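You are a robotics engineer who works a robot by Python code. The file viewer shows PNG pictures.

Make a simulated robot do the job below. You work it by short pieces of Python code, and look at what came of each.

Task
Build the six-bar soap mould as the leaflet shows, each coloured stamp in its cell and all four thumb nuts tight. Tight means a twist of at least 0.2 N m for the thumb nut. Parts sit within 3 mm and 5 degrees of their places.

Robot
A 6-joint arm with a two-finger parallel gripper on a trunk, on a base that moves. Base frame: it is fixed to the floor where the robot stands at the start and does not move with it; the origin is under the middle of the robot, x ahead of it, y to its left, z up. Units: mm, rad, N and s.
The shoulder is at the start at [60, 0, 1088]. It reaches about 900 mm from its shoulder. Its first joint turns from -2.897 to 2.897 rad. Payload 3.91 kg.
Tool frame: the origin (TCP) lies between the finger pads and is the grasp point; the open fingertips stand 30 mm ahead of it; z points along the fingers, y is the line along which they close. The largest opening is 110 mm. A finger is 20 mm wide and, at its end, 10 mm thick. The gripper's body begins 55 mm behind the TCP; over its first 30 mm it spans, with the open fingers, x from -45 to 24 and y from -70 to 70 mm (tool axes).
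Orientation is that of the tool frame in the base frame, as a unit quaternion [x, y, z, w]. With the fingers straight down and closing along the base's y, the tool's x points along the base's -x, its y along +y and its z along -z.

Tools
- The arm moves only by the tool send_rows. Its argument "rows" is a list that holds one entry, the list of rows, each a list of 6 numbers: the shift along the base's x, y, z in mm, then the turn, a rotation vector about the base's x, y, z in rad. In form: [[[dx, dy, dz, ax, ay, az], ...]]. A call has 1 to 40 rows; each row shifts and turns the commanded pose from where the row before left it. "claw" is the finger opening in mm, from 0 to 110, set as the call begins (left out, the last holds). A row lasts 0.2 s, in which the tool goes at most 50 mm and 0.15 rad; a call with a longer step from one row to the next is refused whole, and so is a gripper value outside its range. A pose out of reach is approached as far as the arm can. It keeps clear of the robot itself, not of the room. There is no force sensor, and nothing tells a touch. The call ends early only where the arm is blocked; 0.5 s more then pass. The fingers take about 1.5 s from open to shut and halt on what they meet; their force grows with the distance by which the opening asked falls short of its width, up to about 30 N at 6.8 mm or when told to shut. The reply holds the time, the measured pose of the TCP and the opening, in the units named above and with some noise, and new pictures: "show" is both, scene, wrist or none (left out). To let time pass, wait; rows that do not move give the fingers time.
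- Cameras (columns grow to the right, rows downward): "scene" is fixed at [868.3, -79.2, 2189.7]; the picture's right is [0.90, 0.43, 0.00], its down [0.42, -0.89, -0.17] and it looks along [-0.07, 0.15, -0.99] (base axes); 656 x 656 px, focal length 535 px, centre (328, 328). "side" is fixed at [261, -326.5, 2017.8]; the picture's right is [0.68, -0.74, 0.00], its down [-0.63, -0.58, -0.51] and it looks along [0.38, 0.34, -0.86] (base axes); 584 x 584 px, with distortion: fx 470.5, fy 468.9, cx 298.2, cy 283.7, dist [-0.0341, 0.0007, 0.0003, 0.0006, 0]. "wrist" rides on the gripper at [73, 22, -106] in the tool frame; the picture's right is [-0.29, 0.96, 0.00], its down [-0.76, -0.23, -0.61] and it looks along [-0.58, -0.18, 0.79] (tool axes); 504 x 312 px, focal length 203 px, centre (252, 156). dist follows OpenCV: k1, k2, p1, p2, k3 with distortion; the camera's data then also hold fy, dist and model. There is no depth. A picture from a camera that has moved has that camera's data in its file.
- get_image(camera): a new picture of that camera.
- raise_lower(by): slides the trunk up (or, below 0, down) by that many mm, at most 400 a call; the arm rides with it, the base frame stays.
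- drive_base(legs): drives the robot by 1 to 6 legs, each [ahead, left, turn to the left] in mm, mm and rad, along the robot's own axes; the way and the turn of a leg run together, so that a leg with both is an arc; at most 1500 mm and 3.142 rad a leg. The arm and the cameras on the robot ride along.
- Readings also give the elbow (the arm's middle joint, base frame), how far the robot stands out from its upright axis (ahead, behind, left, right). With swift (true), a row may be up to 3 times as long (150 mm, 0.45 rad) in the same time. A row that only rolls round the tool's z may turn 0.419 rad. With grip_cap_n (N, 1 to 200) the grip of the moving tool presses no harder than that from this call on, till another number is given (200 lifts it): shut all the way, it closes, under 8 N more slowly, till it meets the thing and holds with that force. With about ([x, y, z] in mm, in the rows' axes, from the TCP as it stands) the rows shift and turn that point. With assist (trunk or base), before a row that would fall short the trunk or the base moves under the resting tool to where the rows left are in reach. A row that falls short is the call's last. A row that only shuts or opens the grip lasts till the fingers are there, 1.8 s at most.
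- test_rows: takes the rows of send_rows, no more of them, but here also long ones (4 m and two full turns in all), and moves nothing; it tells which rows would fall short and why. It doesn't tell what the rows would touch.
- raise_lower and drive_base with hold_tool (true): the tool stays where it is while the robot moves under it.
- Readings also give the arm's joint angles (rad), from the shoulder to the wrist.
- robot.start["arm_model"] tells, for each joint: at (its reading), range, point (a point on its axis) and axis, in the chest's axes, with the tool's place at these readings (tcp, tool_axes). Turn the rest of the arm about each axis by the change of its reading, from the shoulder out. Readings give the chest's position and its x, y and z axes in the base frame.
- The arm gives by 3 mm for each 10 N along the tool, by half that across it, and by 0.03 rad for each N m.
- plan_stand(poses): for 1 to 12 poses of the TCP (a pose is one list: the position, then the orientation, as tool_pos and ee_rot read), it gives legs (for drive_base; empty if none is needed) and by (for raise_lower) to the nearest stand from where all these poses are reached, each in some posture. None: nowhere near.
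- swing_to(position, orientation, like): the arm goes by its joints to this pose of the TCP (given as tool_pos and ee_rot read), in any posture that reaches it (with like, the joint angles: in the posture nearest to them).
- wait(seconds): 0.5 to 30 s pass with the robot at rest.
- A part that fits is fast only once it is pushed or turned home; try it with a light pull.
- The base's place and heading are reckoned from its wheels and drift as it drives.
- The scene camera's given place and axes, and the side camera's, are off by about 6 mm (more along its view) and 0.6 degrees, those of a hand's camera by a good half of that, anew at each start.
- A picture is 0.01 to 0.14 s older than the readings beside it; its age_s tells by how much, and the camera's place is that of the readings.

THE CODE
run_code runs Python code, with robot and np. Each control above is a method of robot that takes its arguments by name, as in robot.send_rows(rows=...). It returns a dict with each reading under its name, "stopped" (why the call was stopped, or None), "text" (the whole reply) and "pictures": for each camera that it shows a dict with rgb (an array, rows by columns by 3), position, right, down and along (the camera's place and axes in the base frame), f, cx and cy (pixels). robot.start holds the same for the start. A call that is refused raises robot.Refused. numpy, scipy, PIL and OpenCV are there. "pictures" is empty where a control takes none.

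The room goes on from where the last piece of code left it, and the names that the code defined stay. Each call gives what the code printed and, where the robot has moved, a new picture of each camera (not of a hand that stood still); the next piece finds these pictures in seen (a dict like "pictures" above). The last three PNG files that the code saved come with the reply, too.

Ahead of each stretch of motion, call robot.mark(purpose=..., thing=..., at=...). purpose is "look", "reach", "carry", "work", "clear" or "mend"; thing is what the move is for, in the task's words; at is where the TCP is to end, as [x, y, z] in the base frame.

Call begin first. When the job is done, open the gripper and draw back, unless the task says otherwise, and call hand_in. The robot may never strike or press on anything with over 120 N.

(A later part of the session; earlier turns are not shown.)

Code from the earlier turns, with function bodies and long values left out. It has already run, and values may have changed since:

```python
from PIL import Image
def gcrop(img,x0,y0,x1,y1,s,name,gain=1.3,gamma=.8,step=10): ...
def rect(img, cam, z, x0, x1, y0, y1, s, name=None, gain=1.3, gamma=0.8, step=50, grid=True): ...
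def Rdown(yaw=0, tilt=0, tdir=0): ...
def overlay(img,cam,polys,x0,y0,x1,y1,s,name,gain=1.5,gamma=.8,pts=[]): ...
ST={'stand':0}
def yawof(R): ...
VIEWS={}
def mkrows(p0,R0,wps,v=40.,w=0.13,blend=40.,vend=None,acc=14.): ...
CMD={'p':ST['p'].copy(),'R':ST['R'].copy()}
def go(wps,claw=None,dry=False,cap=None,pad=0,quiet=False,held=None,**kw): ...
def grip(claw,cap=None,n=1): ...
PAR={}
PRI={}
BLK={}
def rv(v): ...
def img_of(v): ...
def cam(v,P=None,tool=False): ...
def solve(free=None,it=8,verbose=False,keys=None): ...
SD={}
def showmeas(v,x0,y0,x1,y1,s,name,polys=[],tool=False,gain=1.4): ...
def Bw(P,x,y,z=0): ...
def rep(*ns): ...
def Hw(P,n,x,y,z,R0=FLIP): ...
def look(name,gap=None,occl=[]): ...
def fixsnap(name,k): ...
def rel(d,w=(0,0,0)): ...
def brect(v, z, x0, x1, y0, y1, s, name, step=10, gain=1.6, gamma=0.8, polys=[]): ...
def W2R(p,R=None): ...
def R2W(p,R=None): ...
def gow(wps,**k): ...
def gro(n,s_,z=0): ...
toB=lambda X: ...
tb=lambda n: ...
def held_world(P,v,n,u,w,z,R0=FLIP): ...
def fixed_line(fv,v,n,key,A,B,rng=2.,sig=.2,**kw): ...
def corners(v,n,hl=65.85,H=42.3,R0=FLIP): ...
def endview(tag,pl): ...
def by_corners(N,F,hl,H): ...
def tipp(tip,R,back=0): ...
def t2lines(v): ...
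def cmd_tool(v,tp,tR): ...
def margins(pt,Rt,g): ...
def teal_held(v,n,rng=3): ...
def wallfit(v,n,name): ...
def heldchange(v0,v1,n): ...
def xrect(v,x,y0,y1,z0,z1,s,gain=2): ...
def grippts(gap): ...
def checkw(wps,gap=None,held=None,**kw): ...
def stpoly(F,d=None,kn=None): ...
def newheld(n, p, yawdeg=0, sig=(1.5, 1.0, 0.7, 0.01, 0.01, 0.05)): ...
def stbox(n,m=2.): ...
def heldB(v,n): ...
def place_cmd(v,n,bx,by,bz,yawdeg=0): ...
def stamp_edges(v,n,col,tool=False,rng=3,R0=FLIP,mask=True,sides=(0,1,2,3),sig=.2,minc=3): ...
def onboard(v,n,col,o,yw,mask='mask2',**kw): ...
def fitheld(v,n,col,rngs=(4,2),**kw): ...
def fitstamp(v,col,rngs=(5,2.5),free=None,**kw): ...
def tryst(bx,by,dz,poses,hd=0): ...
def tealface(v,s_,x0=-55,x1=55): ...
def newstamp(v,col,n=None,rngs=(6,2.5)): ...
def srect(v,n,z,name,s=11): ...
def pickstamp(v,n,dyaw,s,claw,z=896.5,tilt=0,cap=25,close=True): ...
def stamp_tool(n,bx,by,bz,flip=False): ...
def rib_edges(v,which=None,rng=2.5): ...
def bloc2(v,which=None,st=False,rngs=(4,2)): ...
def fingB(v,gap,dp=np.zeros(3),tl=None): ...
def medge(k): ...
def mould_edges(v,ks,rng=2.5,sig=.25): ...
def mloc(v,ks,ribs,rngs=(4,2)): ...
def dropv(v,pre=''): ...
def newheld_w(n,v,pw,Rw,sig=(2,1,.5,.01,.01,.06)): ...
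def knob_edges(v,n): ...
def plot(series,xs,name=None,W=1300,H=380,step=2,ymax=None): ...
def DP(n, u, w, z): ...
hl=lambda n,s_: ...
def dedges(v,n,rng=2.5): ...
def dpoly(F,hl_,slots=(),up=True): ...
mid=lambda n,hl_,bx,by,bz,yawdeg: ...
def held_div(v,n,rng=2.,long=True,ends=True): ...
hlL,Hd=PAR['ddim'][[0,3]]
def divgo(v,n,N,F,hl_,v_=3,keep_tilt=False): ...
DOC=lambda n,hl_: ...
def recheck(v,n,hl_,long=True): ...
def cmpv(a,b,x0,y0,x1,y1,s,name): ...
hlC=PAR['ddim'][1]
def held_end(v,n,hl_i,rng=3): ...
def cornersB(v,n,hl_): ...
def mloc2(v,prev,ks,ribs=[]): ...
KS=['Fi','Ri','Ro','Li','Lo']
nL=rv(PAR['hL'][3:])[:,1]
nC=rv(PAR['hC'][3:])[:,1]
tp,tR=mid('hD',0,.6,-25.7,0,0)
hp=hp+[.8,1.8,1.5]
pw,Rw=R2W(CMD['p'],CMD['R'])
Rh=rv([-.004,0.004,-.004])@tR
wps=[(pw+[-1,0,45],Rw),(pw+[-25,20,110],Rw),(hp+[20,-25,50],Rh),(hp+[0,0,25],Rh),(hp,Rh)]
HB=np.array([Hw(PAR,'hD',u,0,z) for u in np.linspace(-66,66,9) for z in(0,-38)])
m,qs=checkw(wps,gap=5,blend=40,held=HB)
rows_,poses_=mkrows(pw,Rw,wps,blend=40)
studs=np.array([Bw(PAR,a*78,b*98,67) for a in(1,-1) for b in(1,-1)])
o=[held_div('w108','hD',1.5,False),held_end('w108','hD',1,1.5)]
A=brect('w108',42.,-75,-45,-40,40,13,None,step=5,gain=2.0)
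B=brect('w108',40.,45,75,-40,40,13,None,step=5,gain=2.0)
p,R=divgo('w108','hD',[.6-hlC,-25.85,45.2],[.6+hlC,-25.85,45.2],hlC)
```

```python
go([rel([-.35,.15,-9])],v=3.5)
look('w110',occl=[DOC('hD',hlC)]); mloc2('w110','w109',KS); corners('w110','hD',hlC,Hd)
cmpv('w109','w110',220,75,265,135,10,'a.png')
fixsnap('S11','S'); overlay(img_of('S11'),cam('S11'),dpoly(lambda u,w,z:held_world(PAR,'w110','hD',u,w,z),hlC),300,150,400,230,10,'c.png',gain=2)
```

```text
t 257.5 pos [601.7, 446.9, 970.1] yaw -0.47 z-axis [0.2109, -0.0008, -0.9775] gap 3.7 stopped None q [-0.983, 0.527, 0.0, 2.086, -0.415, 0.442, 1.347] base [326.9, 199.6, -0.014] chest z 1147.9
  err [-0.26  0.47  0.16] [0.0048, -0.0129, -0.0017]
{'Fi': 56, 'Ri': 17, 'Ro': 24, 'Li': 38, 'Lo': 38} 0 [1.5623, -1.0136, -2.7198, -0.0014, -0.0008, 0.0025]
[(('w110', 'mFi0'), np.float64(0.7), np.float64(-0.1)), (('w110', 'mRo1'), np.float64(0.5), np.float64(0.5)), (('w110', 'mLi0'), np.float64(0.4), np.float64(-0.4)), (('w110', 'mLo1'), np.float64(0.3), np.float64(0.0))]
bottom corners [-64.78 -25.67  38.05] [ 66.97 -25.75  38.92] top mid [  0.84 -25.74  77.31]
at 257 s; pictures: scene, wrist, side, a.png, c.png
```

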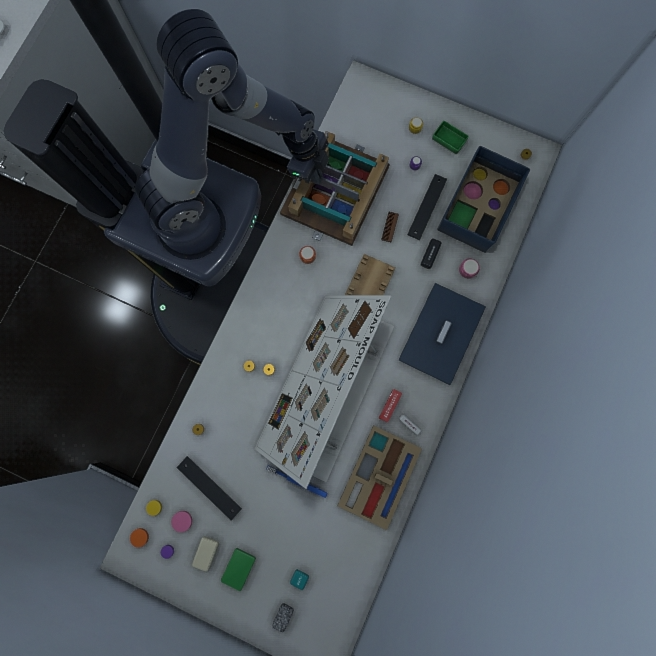

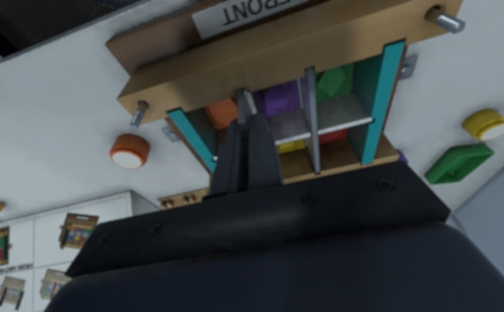

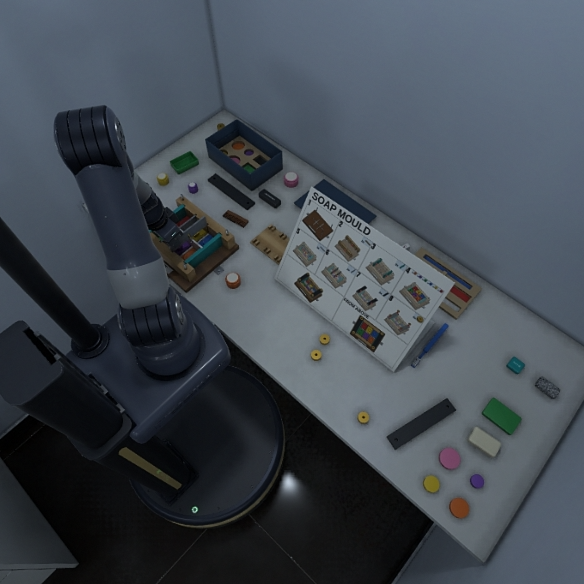

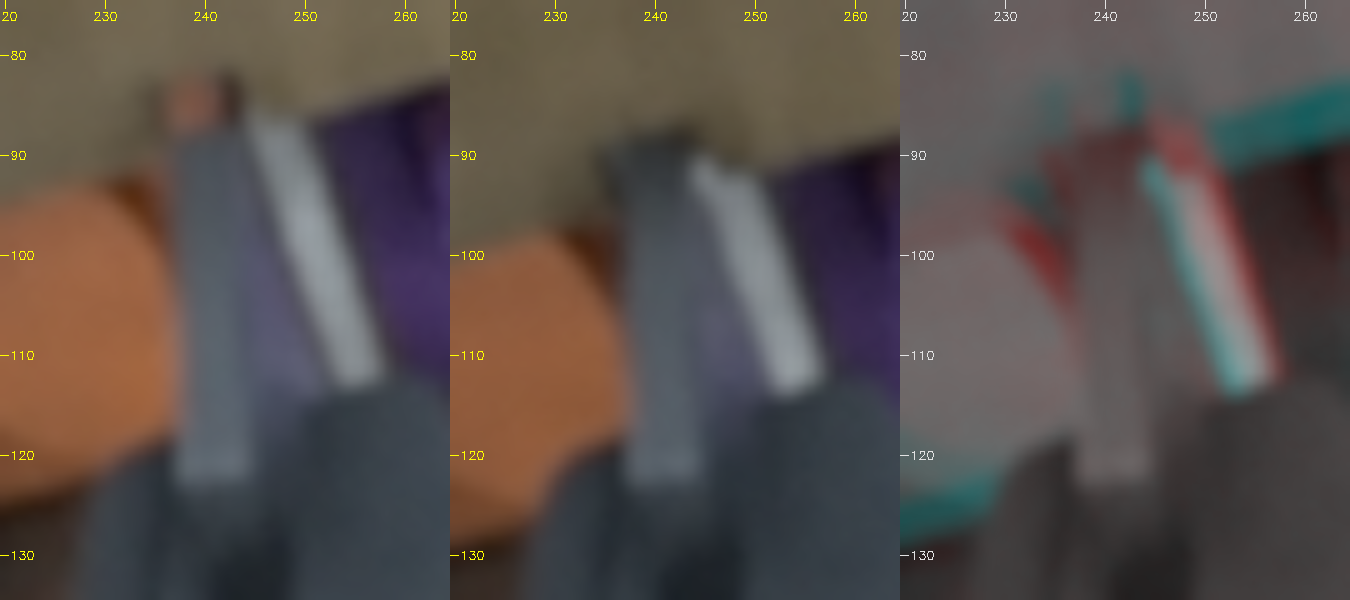

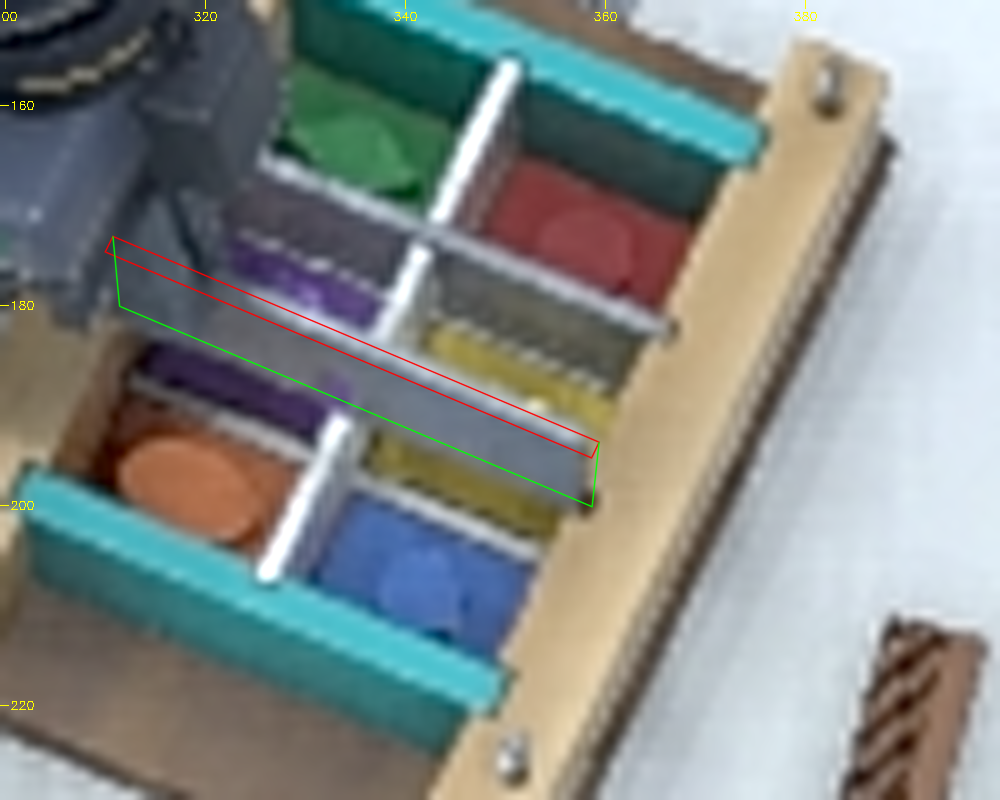

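```python
go([rel([-.3,0,-13])],v=4.5)
look('w111',occl=[DOC('hD',hlC)]); mloc2('w111','w110',KS); corners('w111','hD',hlC,Hd)
cmpv('w109','w111',220,75,265,135,10,'a.png')
fixsnap('S12','S'); overlay(img_of('S12'),cam('S12'),dpoly(lambda u,w,z:held_world(PAR,'w111','hD',u,w,z),hlC),300,150,400,230,10,'c.png',gain=2)
```

```text
t 258.3 pos [601.0, 446.2, 957.7] yaw -0.48 z-axis [0.2109, 0.0011, -0.9775] gap 3.7 stopped None q [-0.981, 0.572, 0.0, 2.087, -0.461, 0.4, 1.395] base [326.9, 199.6, -0.014] chest z 1147.8
  err [-0.66 -0.23  0.76] [0.0068, -0.0129, -0.0015]
{'Fi': 61, 'Ri': 18, 'Ro': 9, 'Li': 34, 'Lo': 40} 0 [2.8772, -0.929, -2.5068, -0.0022, 0.0013, 0.0039]
[(('w111', 'mRo1'), np.float64(8.4), np.float64(8.4)), (('w111', 'mRo0'), np.float64(2.1), np.float64(0.5)), (('w111', 'mLo0'), np.float64(0.8), np.float64(-0.2)), (('w111', 'mFi0'), np.float64(0.7), np.float64(-0.2))]
bottom corners [-64.45 -25.5   24.68] [ 67.3  -25.61  25.42] top mid [  1.21 -25.58  63.87]
at 258 s; pictures: scene, wrist, side, a.png, c.png
```

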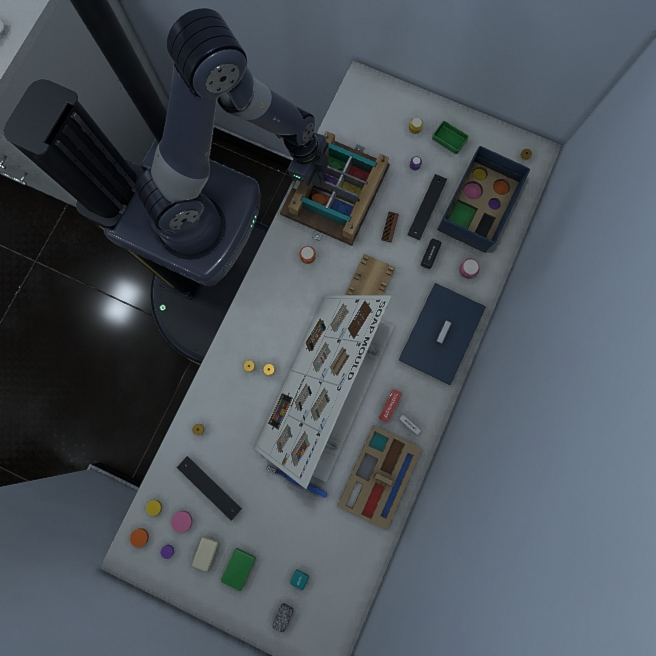

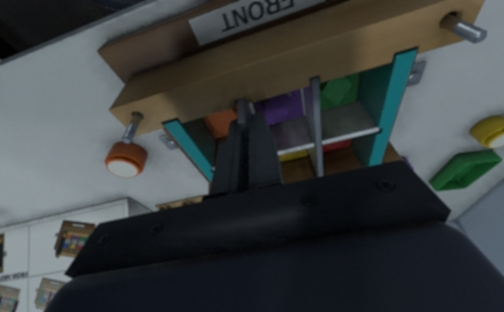

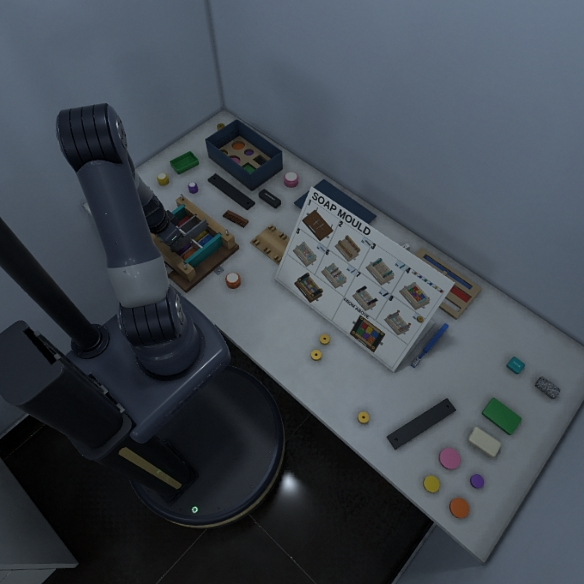

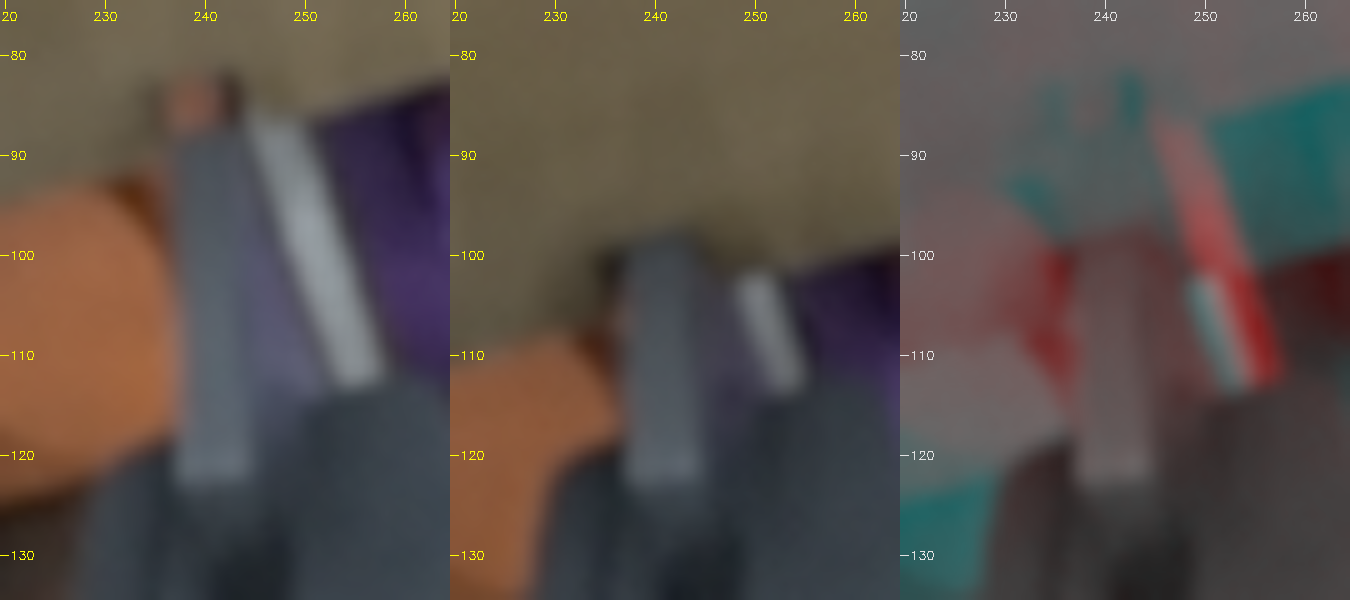

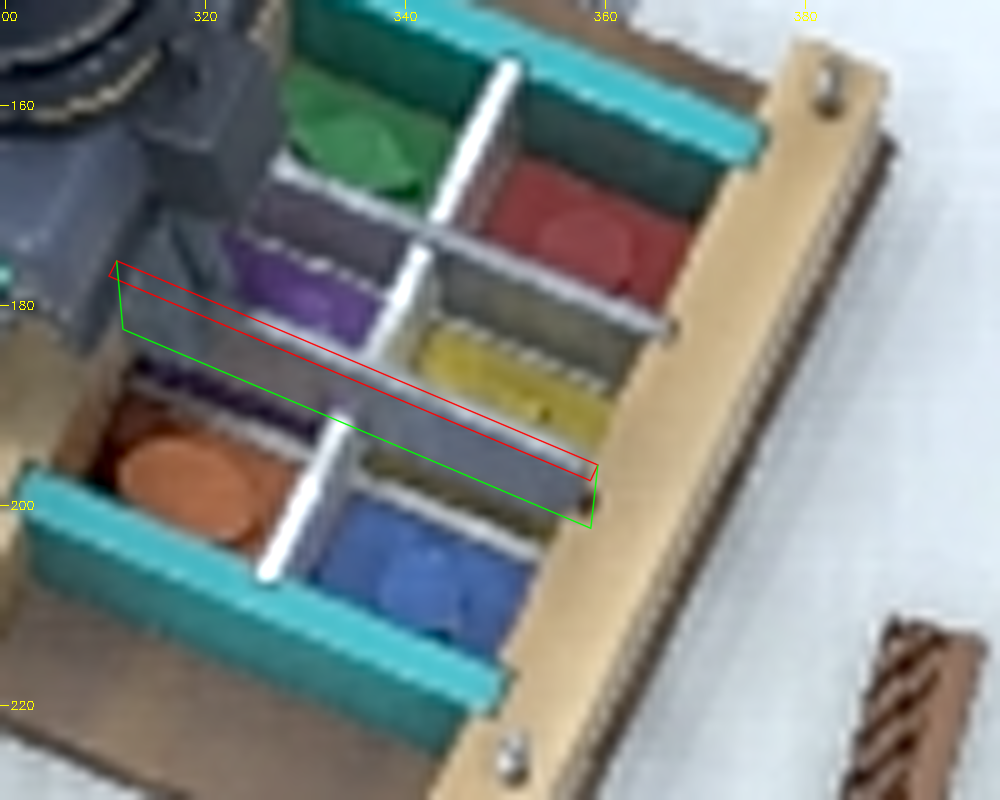

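```python
dropv('w111','mRo'); solve(free=['dv_w111']); print(PAR['dv_w111']); print(corners('w111','hD',hlC,Hd))
import inspect
print(ST['p'],CMD['p'])
```

```text
[ 2.66 -0.91 -2.3  -0.   -0.    0.  ]
bottom corners [-64.55 -25.53  24.85] [ 67.19 -25.86  25.89] top mid [  1.02 -25.66  64.19]
None
[601.  446.2 957.7] [601.66 446.43 956.94]
at 258 s; pictures: none, as the robot has not moved
```

```python
robot.mark(purpose='carry',thing='second cross divider',at=[600.6,446.2,949.5])
r=go([rel([-0.5,0,-8])],v=20)
look('w112',occl=[DOC('hD',hlC)]); mloc2('w112','w111',['Fi','Ri','Li','Lo']); corners('w112','hD',hlC,Hd)
cmpv('w111','w112',120,40,400,260,3,'a.png')
```

```text
t 259.0 pos [602.8, 447.4, 949.4] yaw -0.47 z-axis [0.2109, -0.0008, -0.9775] gap 3.7 stopped None q [-0.983, 0.6, 0.0, 2.089, -0.494, 0.374, 1.431] base [326.9, 199.7, -0.014] chest z 1147.8
  err [1.64 0.97 0.46] [0.0048, -0.0129, -0.0017]
{'Fi': 59, 'Ri': 17, 'Li': 31, 'Lo': 38} 0 [1.1673, -1.676, -0.7832, -0.0012, -0.0002, 0.0028]
[(('w112', 'mLo1'), np.float64(1.3), np.float64(0.7)), (('w112', 'mLi0'), np.float64(1.0), np.float64(-0.9)), (('w112', 'mFi0'), np.float64(0.8), np.float64(-0.4)), (('w112', 'mLo0'), np.float64(0.7), np.float64(0.7))]
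bottom corners [-64.71 -25.67  16.49] [ 67.04 -25.78  17.57] top mid [  0.85 -25.74  55.85]
at 259 s; pictures: scene, wrist, side
```

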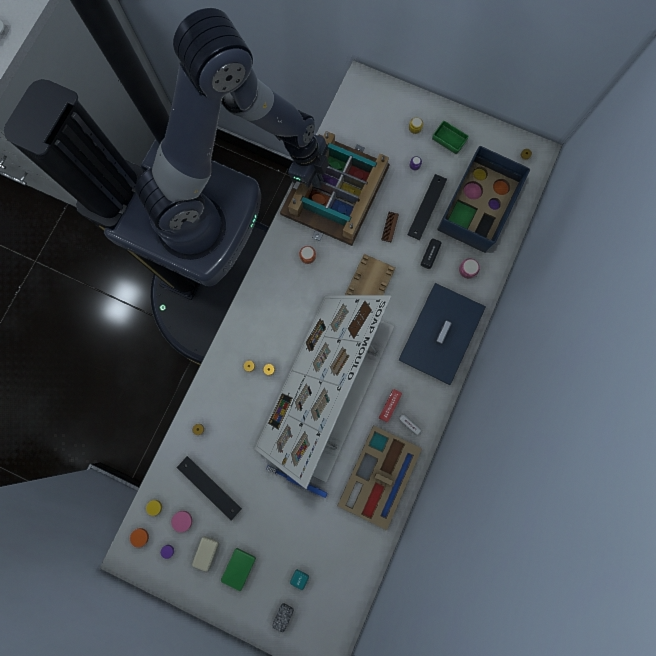

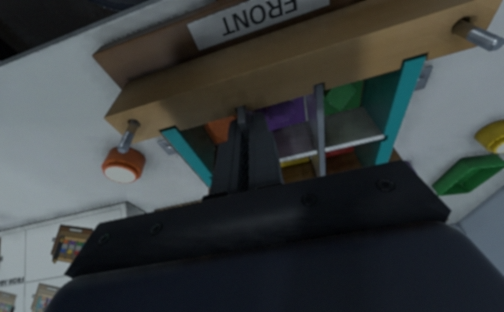

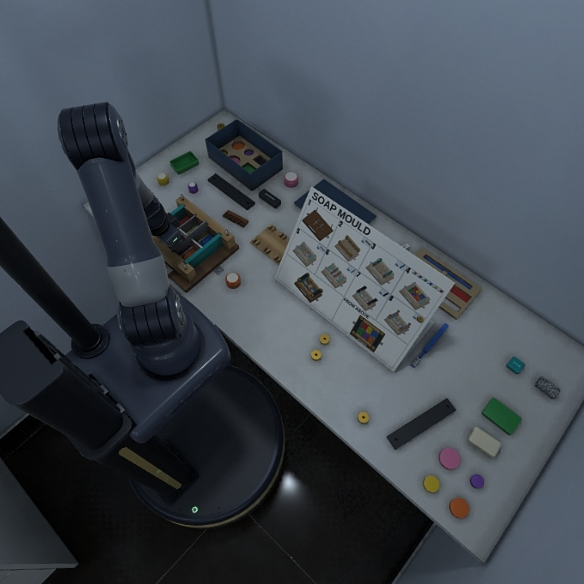

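```python
a=gcrop(img_of('w111'),190,50,340,200,5,None,gain=2); b=gcrop(img_of('w112'),190,50,340,200,5,None,gain=2)
Image.fromarray(np.hstack([a,b])).save('c112.png'); print(fingB('w112',3.7))
```

```text
[-62.  -34.4 -42.   -9.3]
at 259 s; pictures: c112.png
```

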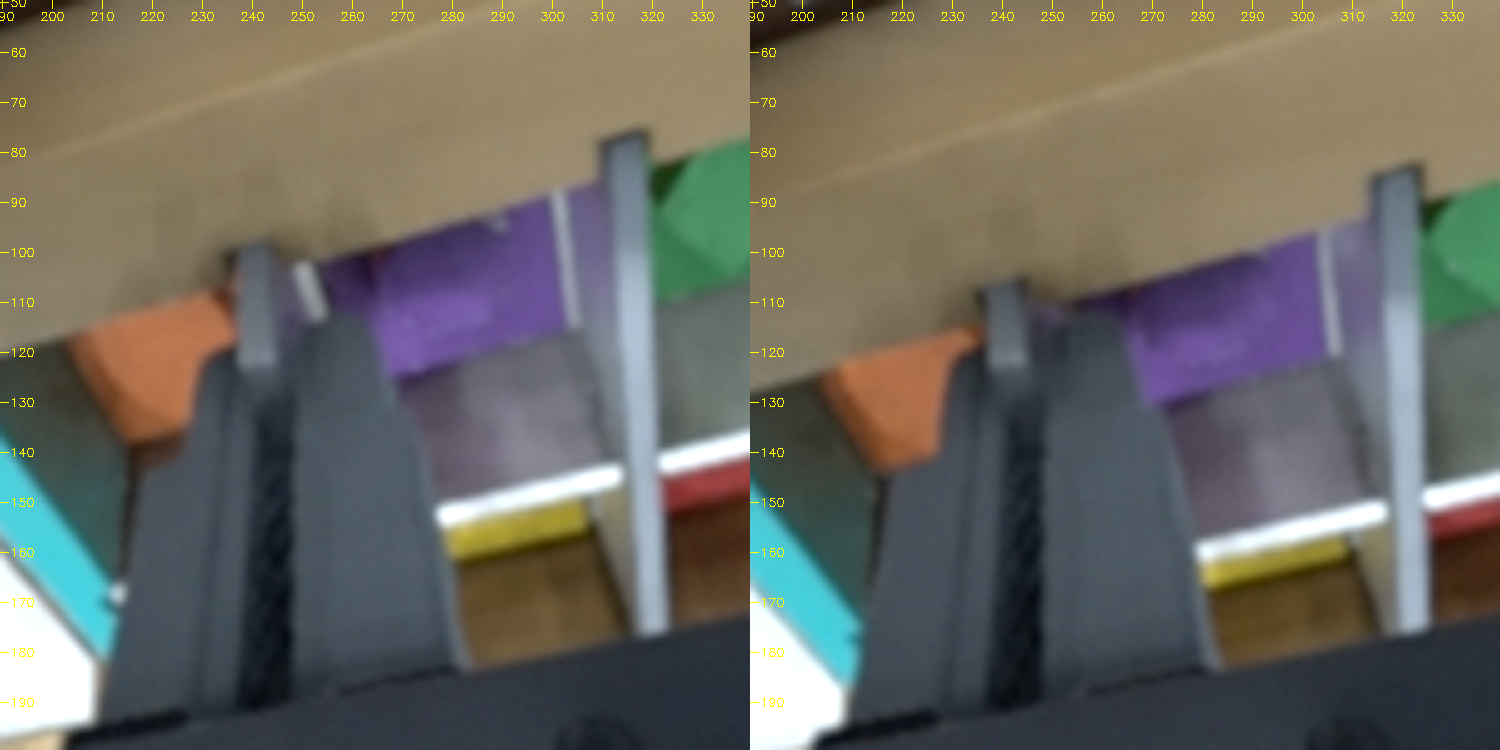

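```python
robot.mark(purpose='work',thing='second cross divider',at=[601.2,446.4,932.0])
r=go([rel([0,0,-17.3])],v=9,vend=4)
look('w113',occl=[DOC('hD',hlC)]); mloc2('w113','w112',['Fi','Ri','Li','Lo']); corners('w113','hD',hlC,Hd)
a=gcrop(img_of('w112'),190,50,340,200,5,None,gain=2); b=gcrop(img_of('w113'),190,50,340,200,5,None,gain=2)
Image.fromarray(np.hstack([a,b])).save('c113.png'); print(fingB('w113',3.7))
```

```text
t 259.9 pos [603.2, 447.0, 932.4] yaw -0.47 z-axis [0.2089, -0.0008, -0.9779] gap 3.7 stopped None q [-0.981, 0.656, 0.0, 2.087, -0.565, 0.326, 1.508] base [326.9, 199.6, -0.014] chest z 1147.8
  err [2.04 0.57 0.76] [0.0048, -0.0109, -0.0017]
{'Fi': 63, 'Ri': 16, 'Li': 26, 'Lo': 34} 0 [1.8432, -1.1562, -1.3367, -0.0003, -0.005, 0.006]
[(('w113', 'mLo1'), np.float64(2.1), np.float64(2.1)), (('w113', 'mLo0'), np.float64(1.0), np.float64(0.1)), (('w113', 'mFi0'), np.float64(0.9), np.float64(-0.1)), (('w113', 'mLi0'), np.float64(0.7), np.float64(-0.7))]
bottom corners [-64.3  -25.87  -0.24] [ 67.45 -25.75   1.11] top mid [  1.18 -25.86  39.25]
[-61.7 -34.1 -42.2  -9.5]
at 260 s; pictures: scene, wrist, side, c113.png
```

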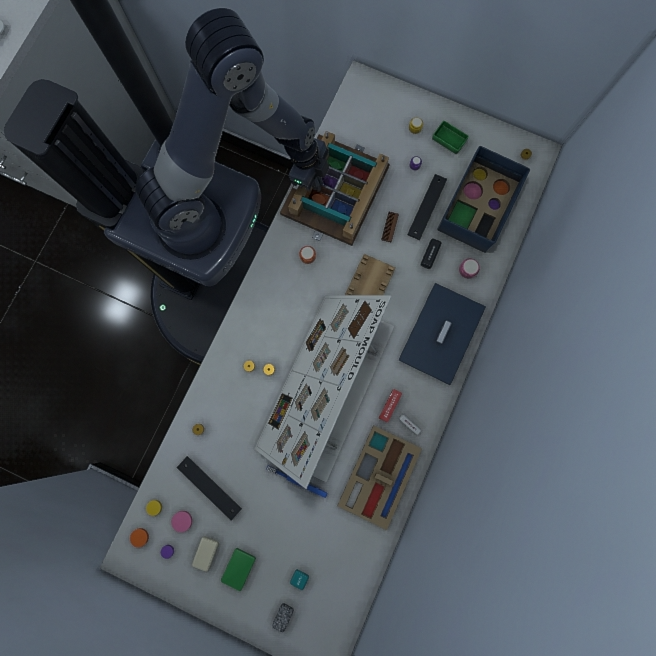

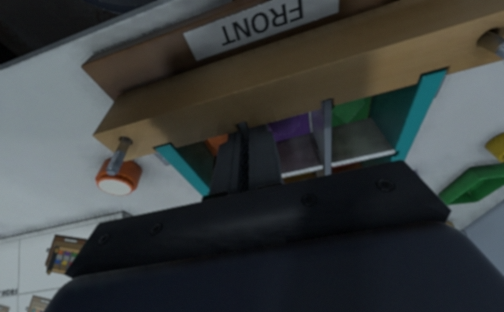

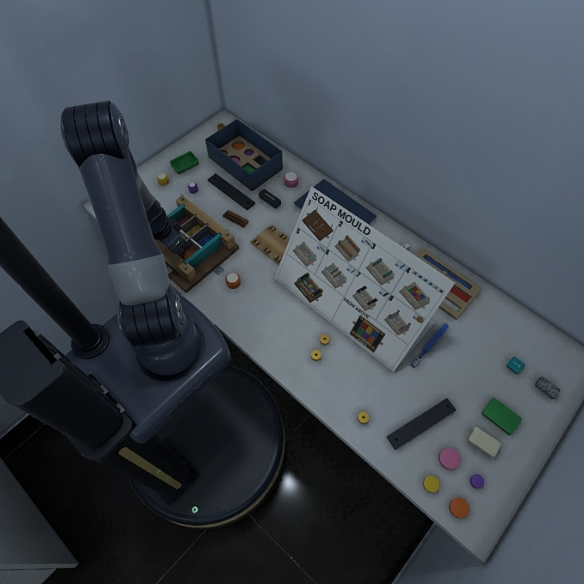

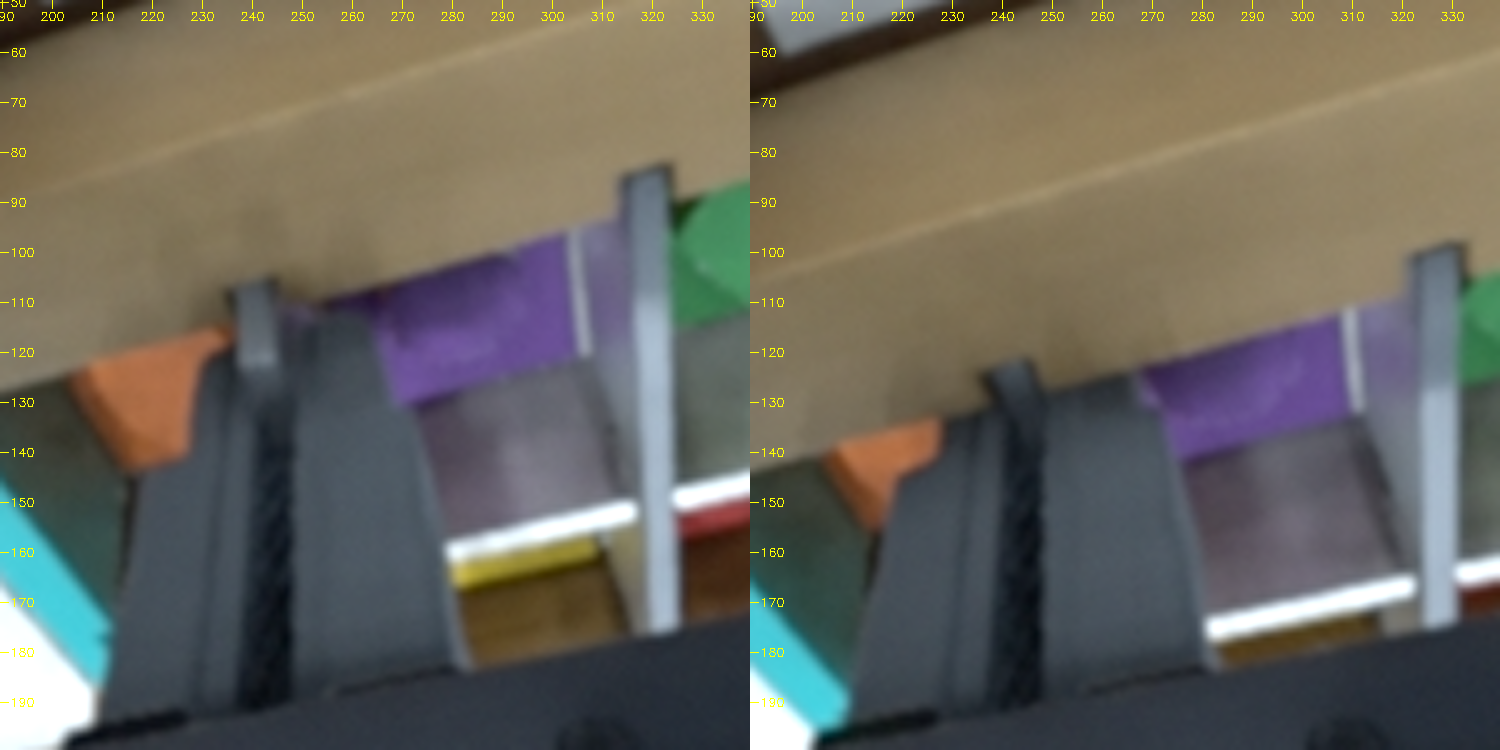

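```python
for k in PAR:
    if k.startswith('p_b') or k.startswith('p_n'): print(k,PAR[k],SD.get(k))
fixsnap('S20','S'); fixsnap('D20','D')
a=rect(img_of('S20'),cam('S20'),867.7,780,980,400,680,3,None,step=20,gain=1.6)
b=rect(img_of('D20'),cam('D20'),867.7,780,980,400,680,3,None,step=20,gain=1.6)
a2=rect(img_of('S20'),cam('S20'),937,780,980,400,680,3,None,step=20,gain=1.6)
b2=rect(img_of('D20'),cam('D20'),937,780,980,400,680,3,None,step=20,gain=1.6)
Image.fromarray(np.vstack([np.hstack([a,b]),np.hstack([a2,b2])])).save('bar2.png')
print([k for k in PAR if k.startswith('h')]); 
for k in PAR:
    if k.startswith('h') and len(PAR[k])==6: print(k,PAR[k][:3],np.degrees(PAR[k][3:]))
print([ (k,v.get('stand')) for k,v in VIEWS.items()][:30])
```

```text
p_n1 [644.08 -46.74 872.84] [0.29 0.29 0.62]
p_n2 [692.55 -33.39 872.83] [0.31 0.3  0.62]
p_n3 [ 600.6  -237.92  872.84] [0.36 0.32 0.62]
p_b1h1 [ 612.41 -327.45  868.33] [0.42 0.42 0.57]
p_b1h2 [ 761.51 -372.89  868.33] [0.43 0.41 0.56]
p_b2h1 [879.09 605.44 868.37] [0.46 0.35 0.56]
p_b2h2 [880.04 449.5  868.3 ] [0.39 0.33 0.55]
p_n4 [1059.65  773.2   872.83] [0.54 0.81 0.63]
['h1', 'h2', 'h3', 'h3b', 'h4', 'hy', 'hr', 'hb', 'ho', 'hg', 'hp', 'hL', 'hx', 'hC', 'hD']
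h1 [ 1.77 -2.91  6.49] [ 0.   -0.02 -0.28]
h2 [ 0.01 -2.9   5.71] [-0.   -0.09  0.01]
h3 [-0.47  0.1   7.55] [-0.    0.04  0.19]
h3b [ 2.7  -0.14  7.95] [  0.41 -11.97   0.23]
h4 [ 1.75  0.4  16.56] [-0.99  0.12  0.01]
hy [ 0.04  0.61 33.89] [ 0.5  -0.24 -0.75]
hr [-5.52  0.26 35.43] [ 0.08  0.05 56.74]
hb [-0.09 -0.12 35.14] [ 0.66  0.16 90.14]
ho [-2.45 -0.01 35.34] [ 0.08  0.21 -0.2 ]
hg [-6.43  0.12 39.58] [ -3.06  11.89 -34.49]
hp [ 1.34  0.18 35.08] [ 0.87  0.4  89.81]
hL [-10.32   0.32   9.64] [-0.09  0.73  0.06]
hx [-10.08   0.41   9.77] [-0.08  3.1   0.42]
hC [-18.73   0.01   9.25] [ 0.09 -0.4   0.14]
hD [-47.27  -0.11  22.54] [-0.08 11.71  0.07]
[('w0', 0), ('w1', 1), ('w2', 1), ('w3', 1), ('w4', 1), ('w5', 1), ('w6', 1), ('w7', 1), ('w8', 1), ('S8', None), ('w9', 1), ('w10', 1), ('w11', 1), ('S11', None), ('w12', 1), ('w13', 1), ('w14', 1), ('w15', 1), ('D15', None), ('S15', None), ('w16', 1), ('w17', 1), ('w18', 1), ('S18', None), ('w19', 1), ('w20', 1), ('w21', 1), ('S21', None), ('w22', 1), ('w23', 2)]
at 260 s; pictures: bar2.png
```

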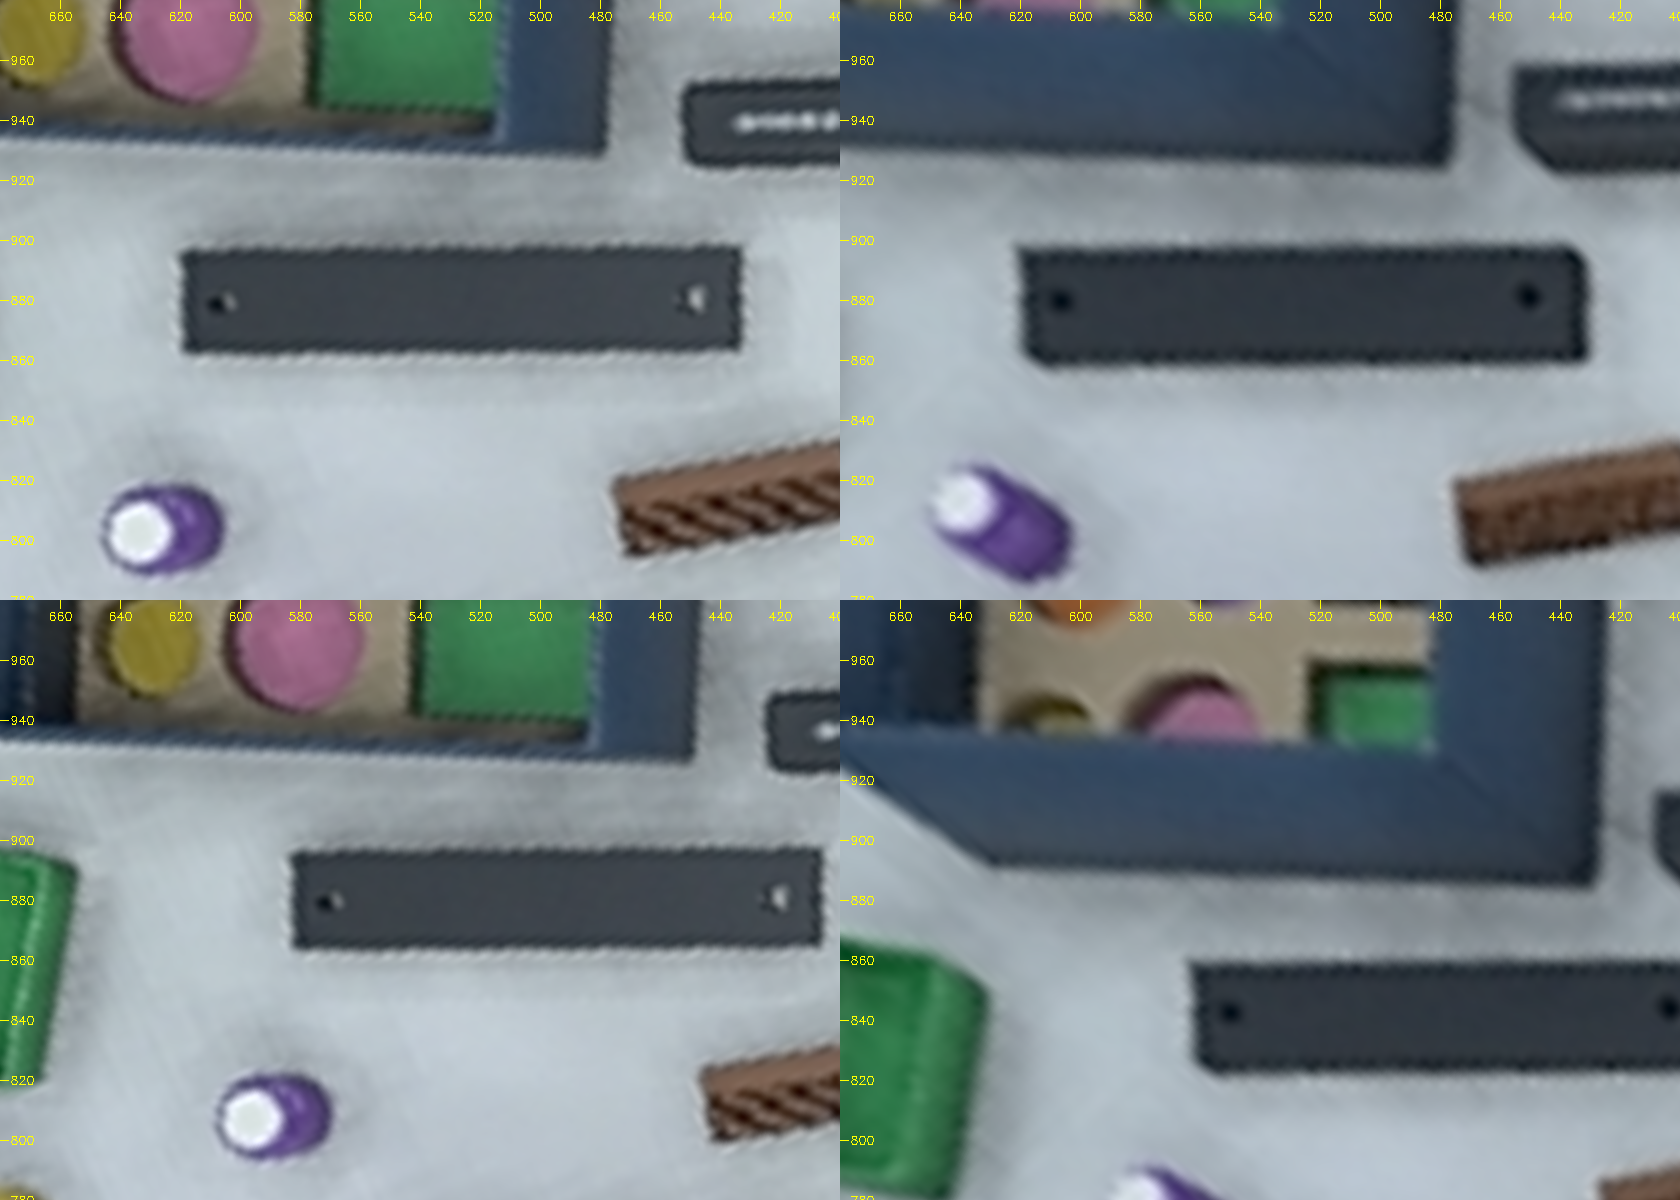

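```python
robot.mark(purpose='clear',thing='second cross divider',at=[603,447,1000])
grip(16)
pw,Rw=R2W(CMD['p'],CMD['R'])
Rb=Rdown(90.35)
wps=[(pw+[0.5,0,50],Rw),(pw+[25,6,85],Rw),(np.array([868,513,1012.]),Rb),(np.array([879.5,515.5,985.]),Rb),(np.array([879.5,515.5,940.]),Rb)]
m,qs=checkw(wps,gap=46,blend=30,v=40)
rows,poses=mkrows(pw,Rw,wps,blend=30,v=40)
for p,R in poses: print(np.round(p,0),round(yawof(R)),round((grippts(46)@R.T+p)[:,2].min()))
```

```text
t 260.5 pos [601.1, 446.2, 931.0] yaw -0.45 z-axis [0.2068, -0.0028, -0.9784] gap 16.1 stopped None q [-0.986, 0.658, 0.0, 2.087, -0.571, 0.326, 1.517] base [326.8, 199.7, -0.014] chest z 1147.8
n 20 ikerr 0.0 arm-leaf 245 grip-leaf 213 back 209 left 282 zmin 909.3 
 q min [-0.98  0.45  0.    0.99 -0.47  0.37 -0.99] 
 q max [-0.58  1.1   0.    2.09  0.    1.13  1.41] end [-0.58  1.1   0.    0.99  0.    1.05 -0.99]
[598. 443. 946.] 0 913
[600. 443. 973.] 0 941
[ 619.  448. 1007.] 0 975
[ 644.  455. 1016.] 3 984
[ 652.  456. 1016.] 11 983
[ 671.  462. 1016.] 18 983
[ 691.  467. 1015.] 26 982
[ 711.  472. 1015.] 33 982
[ 732.  477. 1015.] 41 982
[ 752.  483. 1014.] 48 981
[ 772.  488. 1014.] 55 981
[ 792.  493. 1013.] 63 981
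[ 812.  498. 1013.] 70 981
[ 832.  504. 1013.] 77 981
[ 844.  507. 1012.] 85 981
[ 859.  511. 1010.] 90 979
[877. 515. 987.] 90 956
[879. 515. 963.] 90 933
[880. 516. 948.] 90 917
[880. 516. 940.] 90 909
at 261 s; pictures: scene, wrist, side
```

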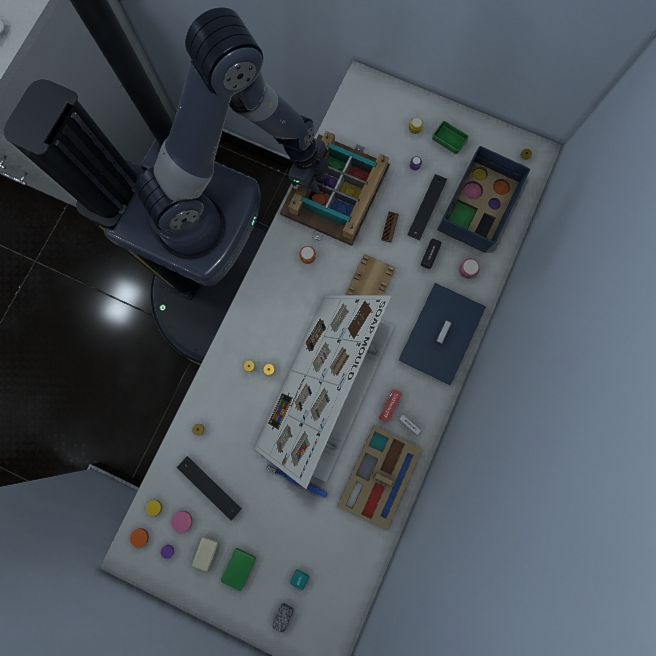

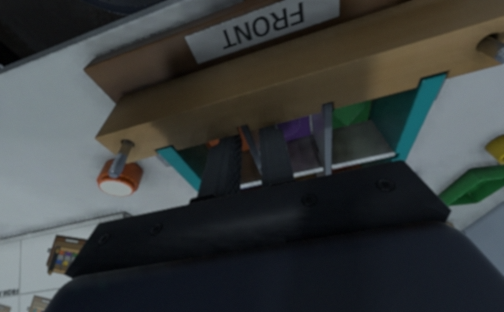

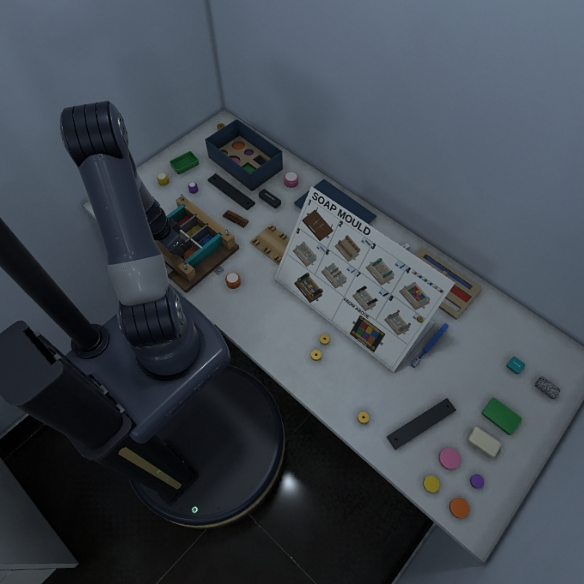

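```python
r=gow([(pw+[0.5,0,45],Rw),(pw+[12,3,72],Rw)],v=35,blend=20,vend=20)
look('w114'); mloc2('w114','w113',['Fi','Bi','Ri','Li','Lo'])
brect('w114',40,-110,110,-120,120,4,'top114.png')
```

```text
t 261.9 pos [613.8, 451.0, 1003.7] yaw -0.45 z-axis [0.2068, -0.0028, -0.9784] gap 16.1 stopped None q [-0.958, 0.449, 0.0, 2.037, -0.326, 0.559, 1.222] base [326.9, 199.7, -0.014] chest z 1147.8
  err [0.6  1.74 0.06] [0.0028, -0.0087, -0.0019]
{'Fi': 58, 'Bi': 19, 'Ri': 22, 'Li': 38, 'Lo': 47} 0 [0.5464, -1.7737, -2.924, -0.0035, -0.0066, 0.0028]
[(('w114', 'mRi1'), np.float64(1.4), np.float64(1.4)), (('w114', 'mBi0'), np.float64(0.8), np.float64(-0.8)), (('w114', 'mBi1'), np.float64(0.7), np.float64(-0.7)), (('w114', 'mRi0'), np.float64(0.4), np.float64(0.3))]
at 262 s; pictures: scene, wrist, side, top114.png
```

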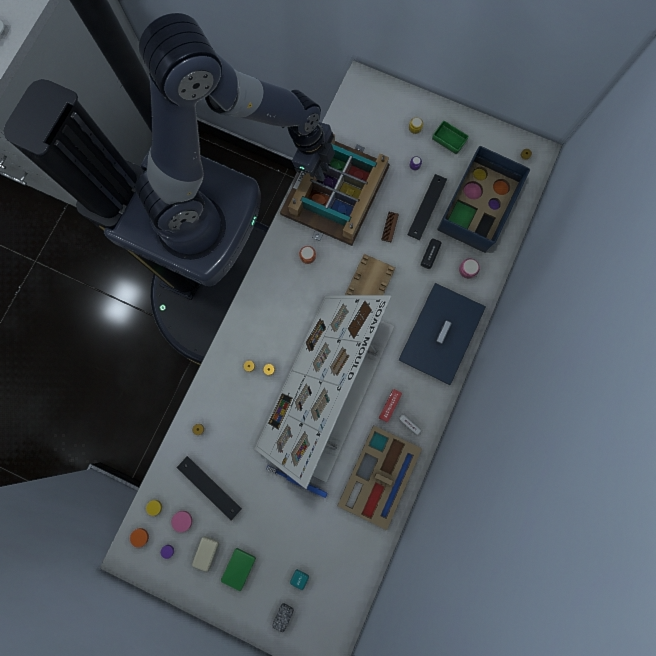

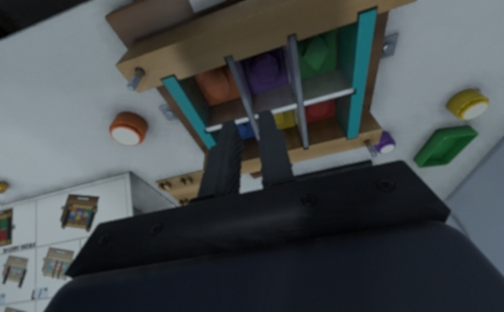

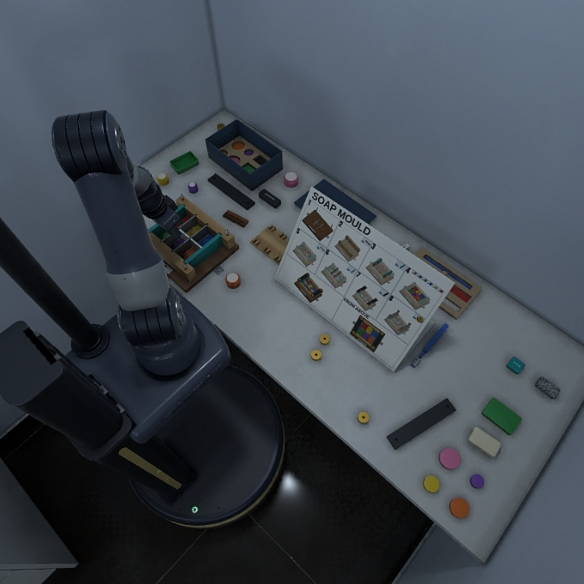

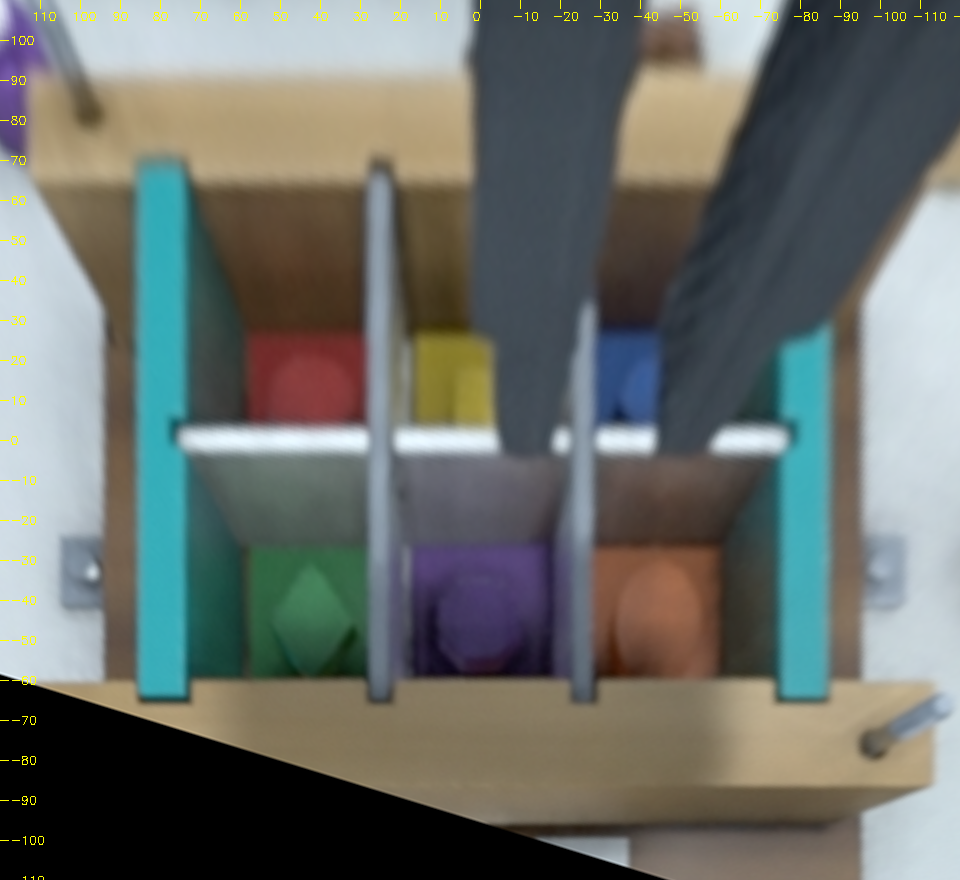

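```python
robot.mark(purpose='reach',thing='black bar',at=list(W2R([879.5,515.5,893])))
wps=[(np.array([868,513,1008.]),Rb),(np.array([879.5,515.5,985.]),Rb),(np.array([879.5,515.5,935.]),Rb)]
r=gow(wps,claw=48,v=45,w=.145,blend=30)
look('w115'); print(PAR['mo'],PAR['mos'])
rect(img_of('w115'),cam('w115'),868,830,950,410,650,5,'b115.png',step=10,gain=1.8)
```

```text
t 266.3 pos [884.4, 515.2, 935.6] yaw 89.35 z-axis [-0.007, 0.0071, -0.9999] gap 47.6 stopped None q [-0.579, 1.108, 0.0, 0.991, 0.012, 1.042, -1.0] base [326.8, 199.6, -0.014] chest z 1147.7
  err [0.59 0.22 0.6 ] [0.0071, 0.007, -0.0034]
[ 62.02  96.23 -60.85 -93.83  72.72  84.63 -73.88 -85.51  42.19  41.95] [-0. -0.  0.  0.]
at 266 s; pictures: scene, wrist, side, b115.png
```

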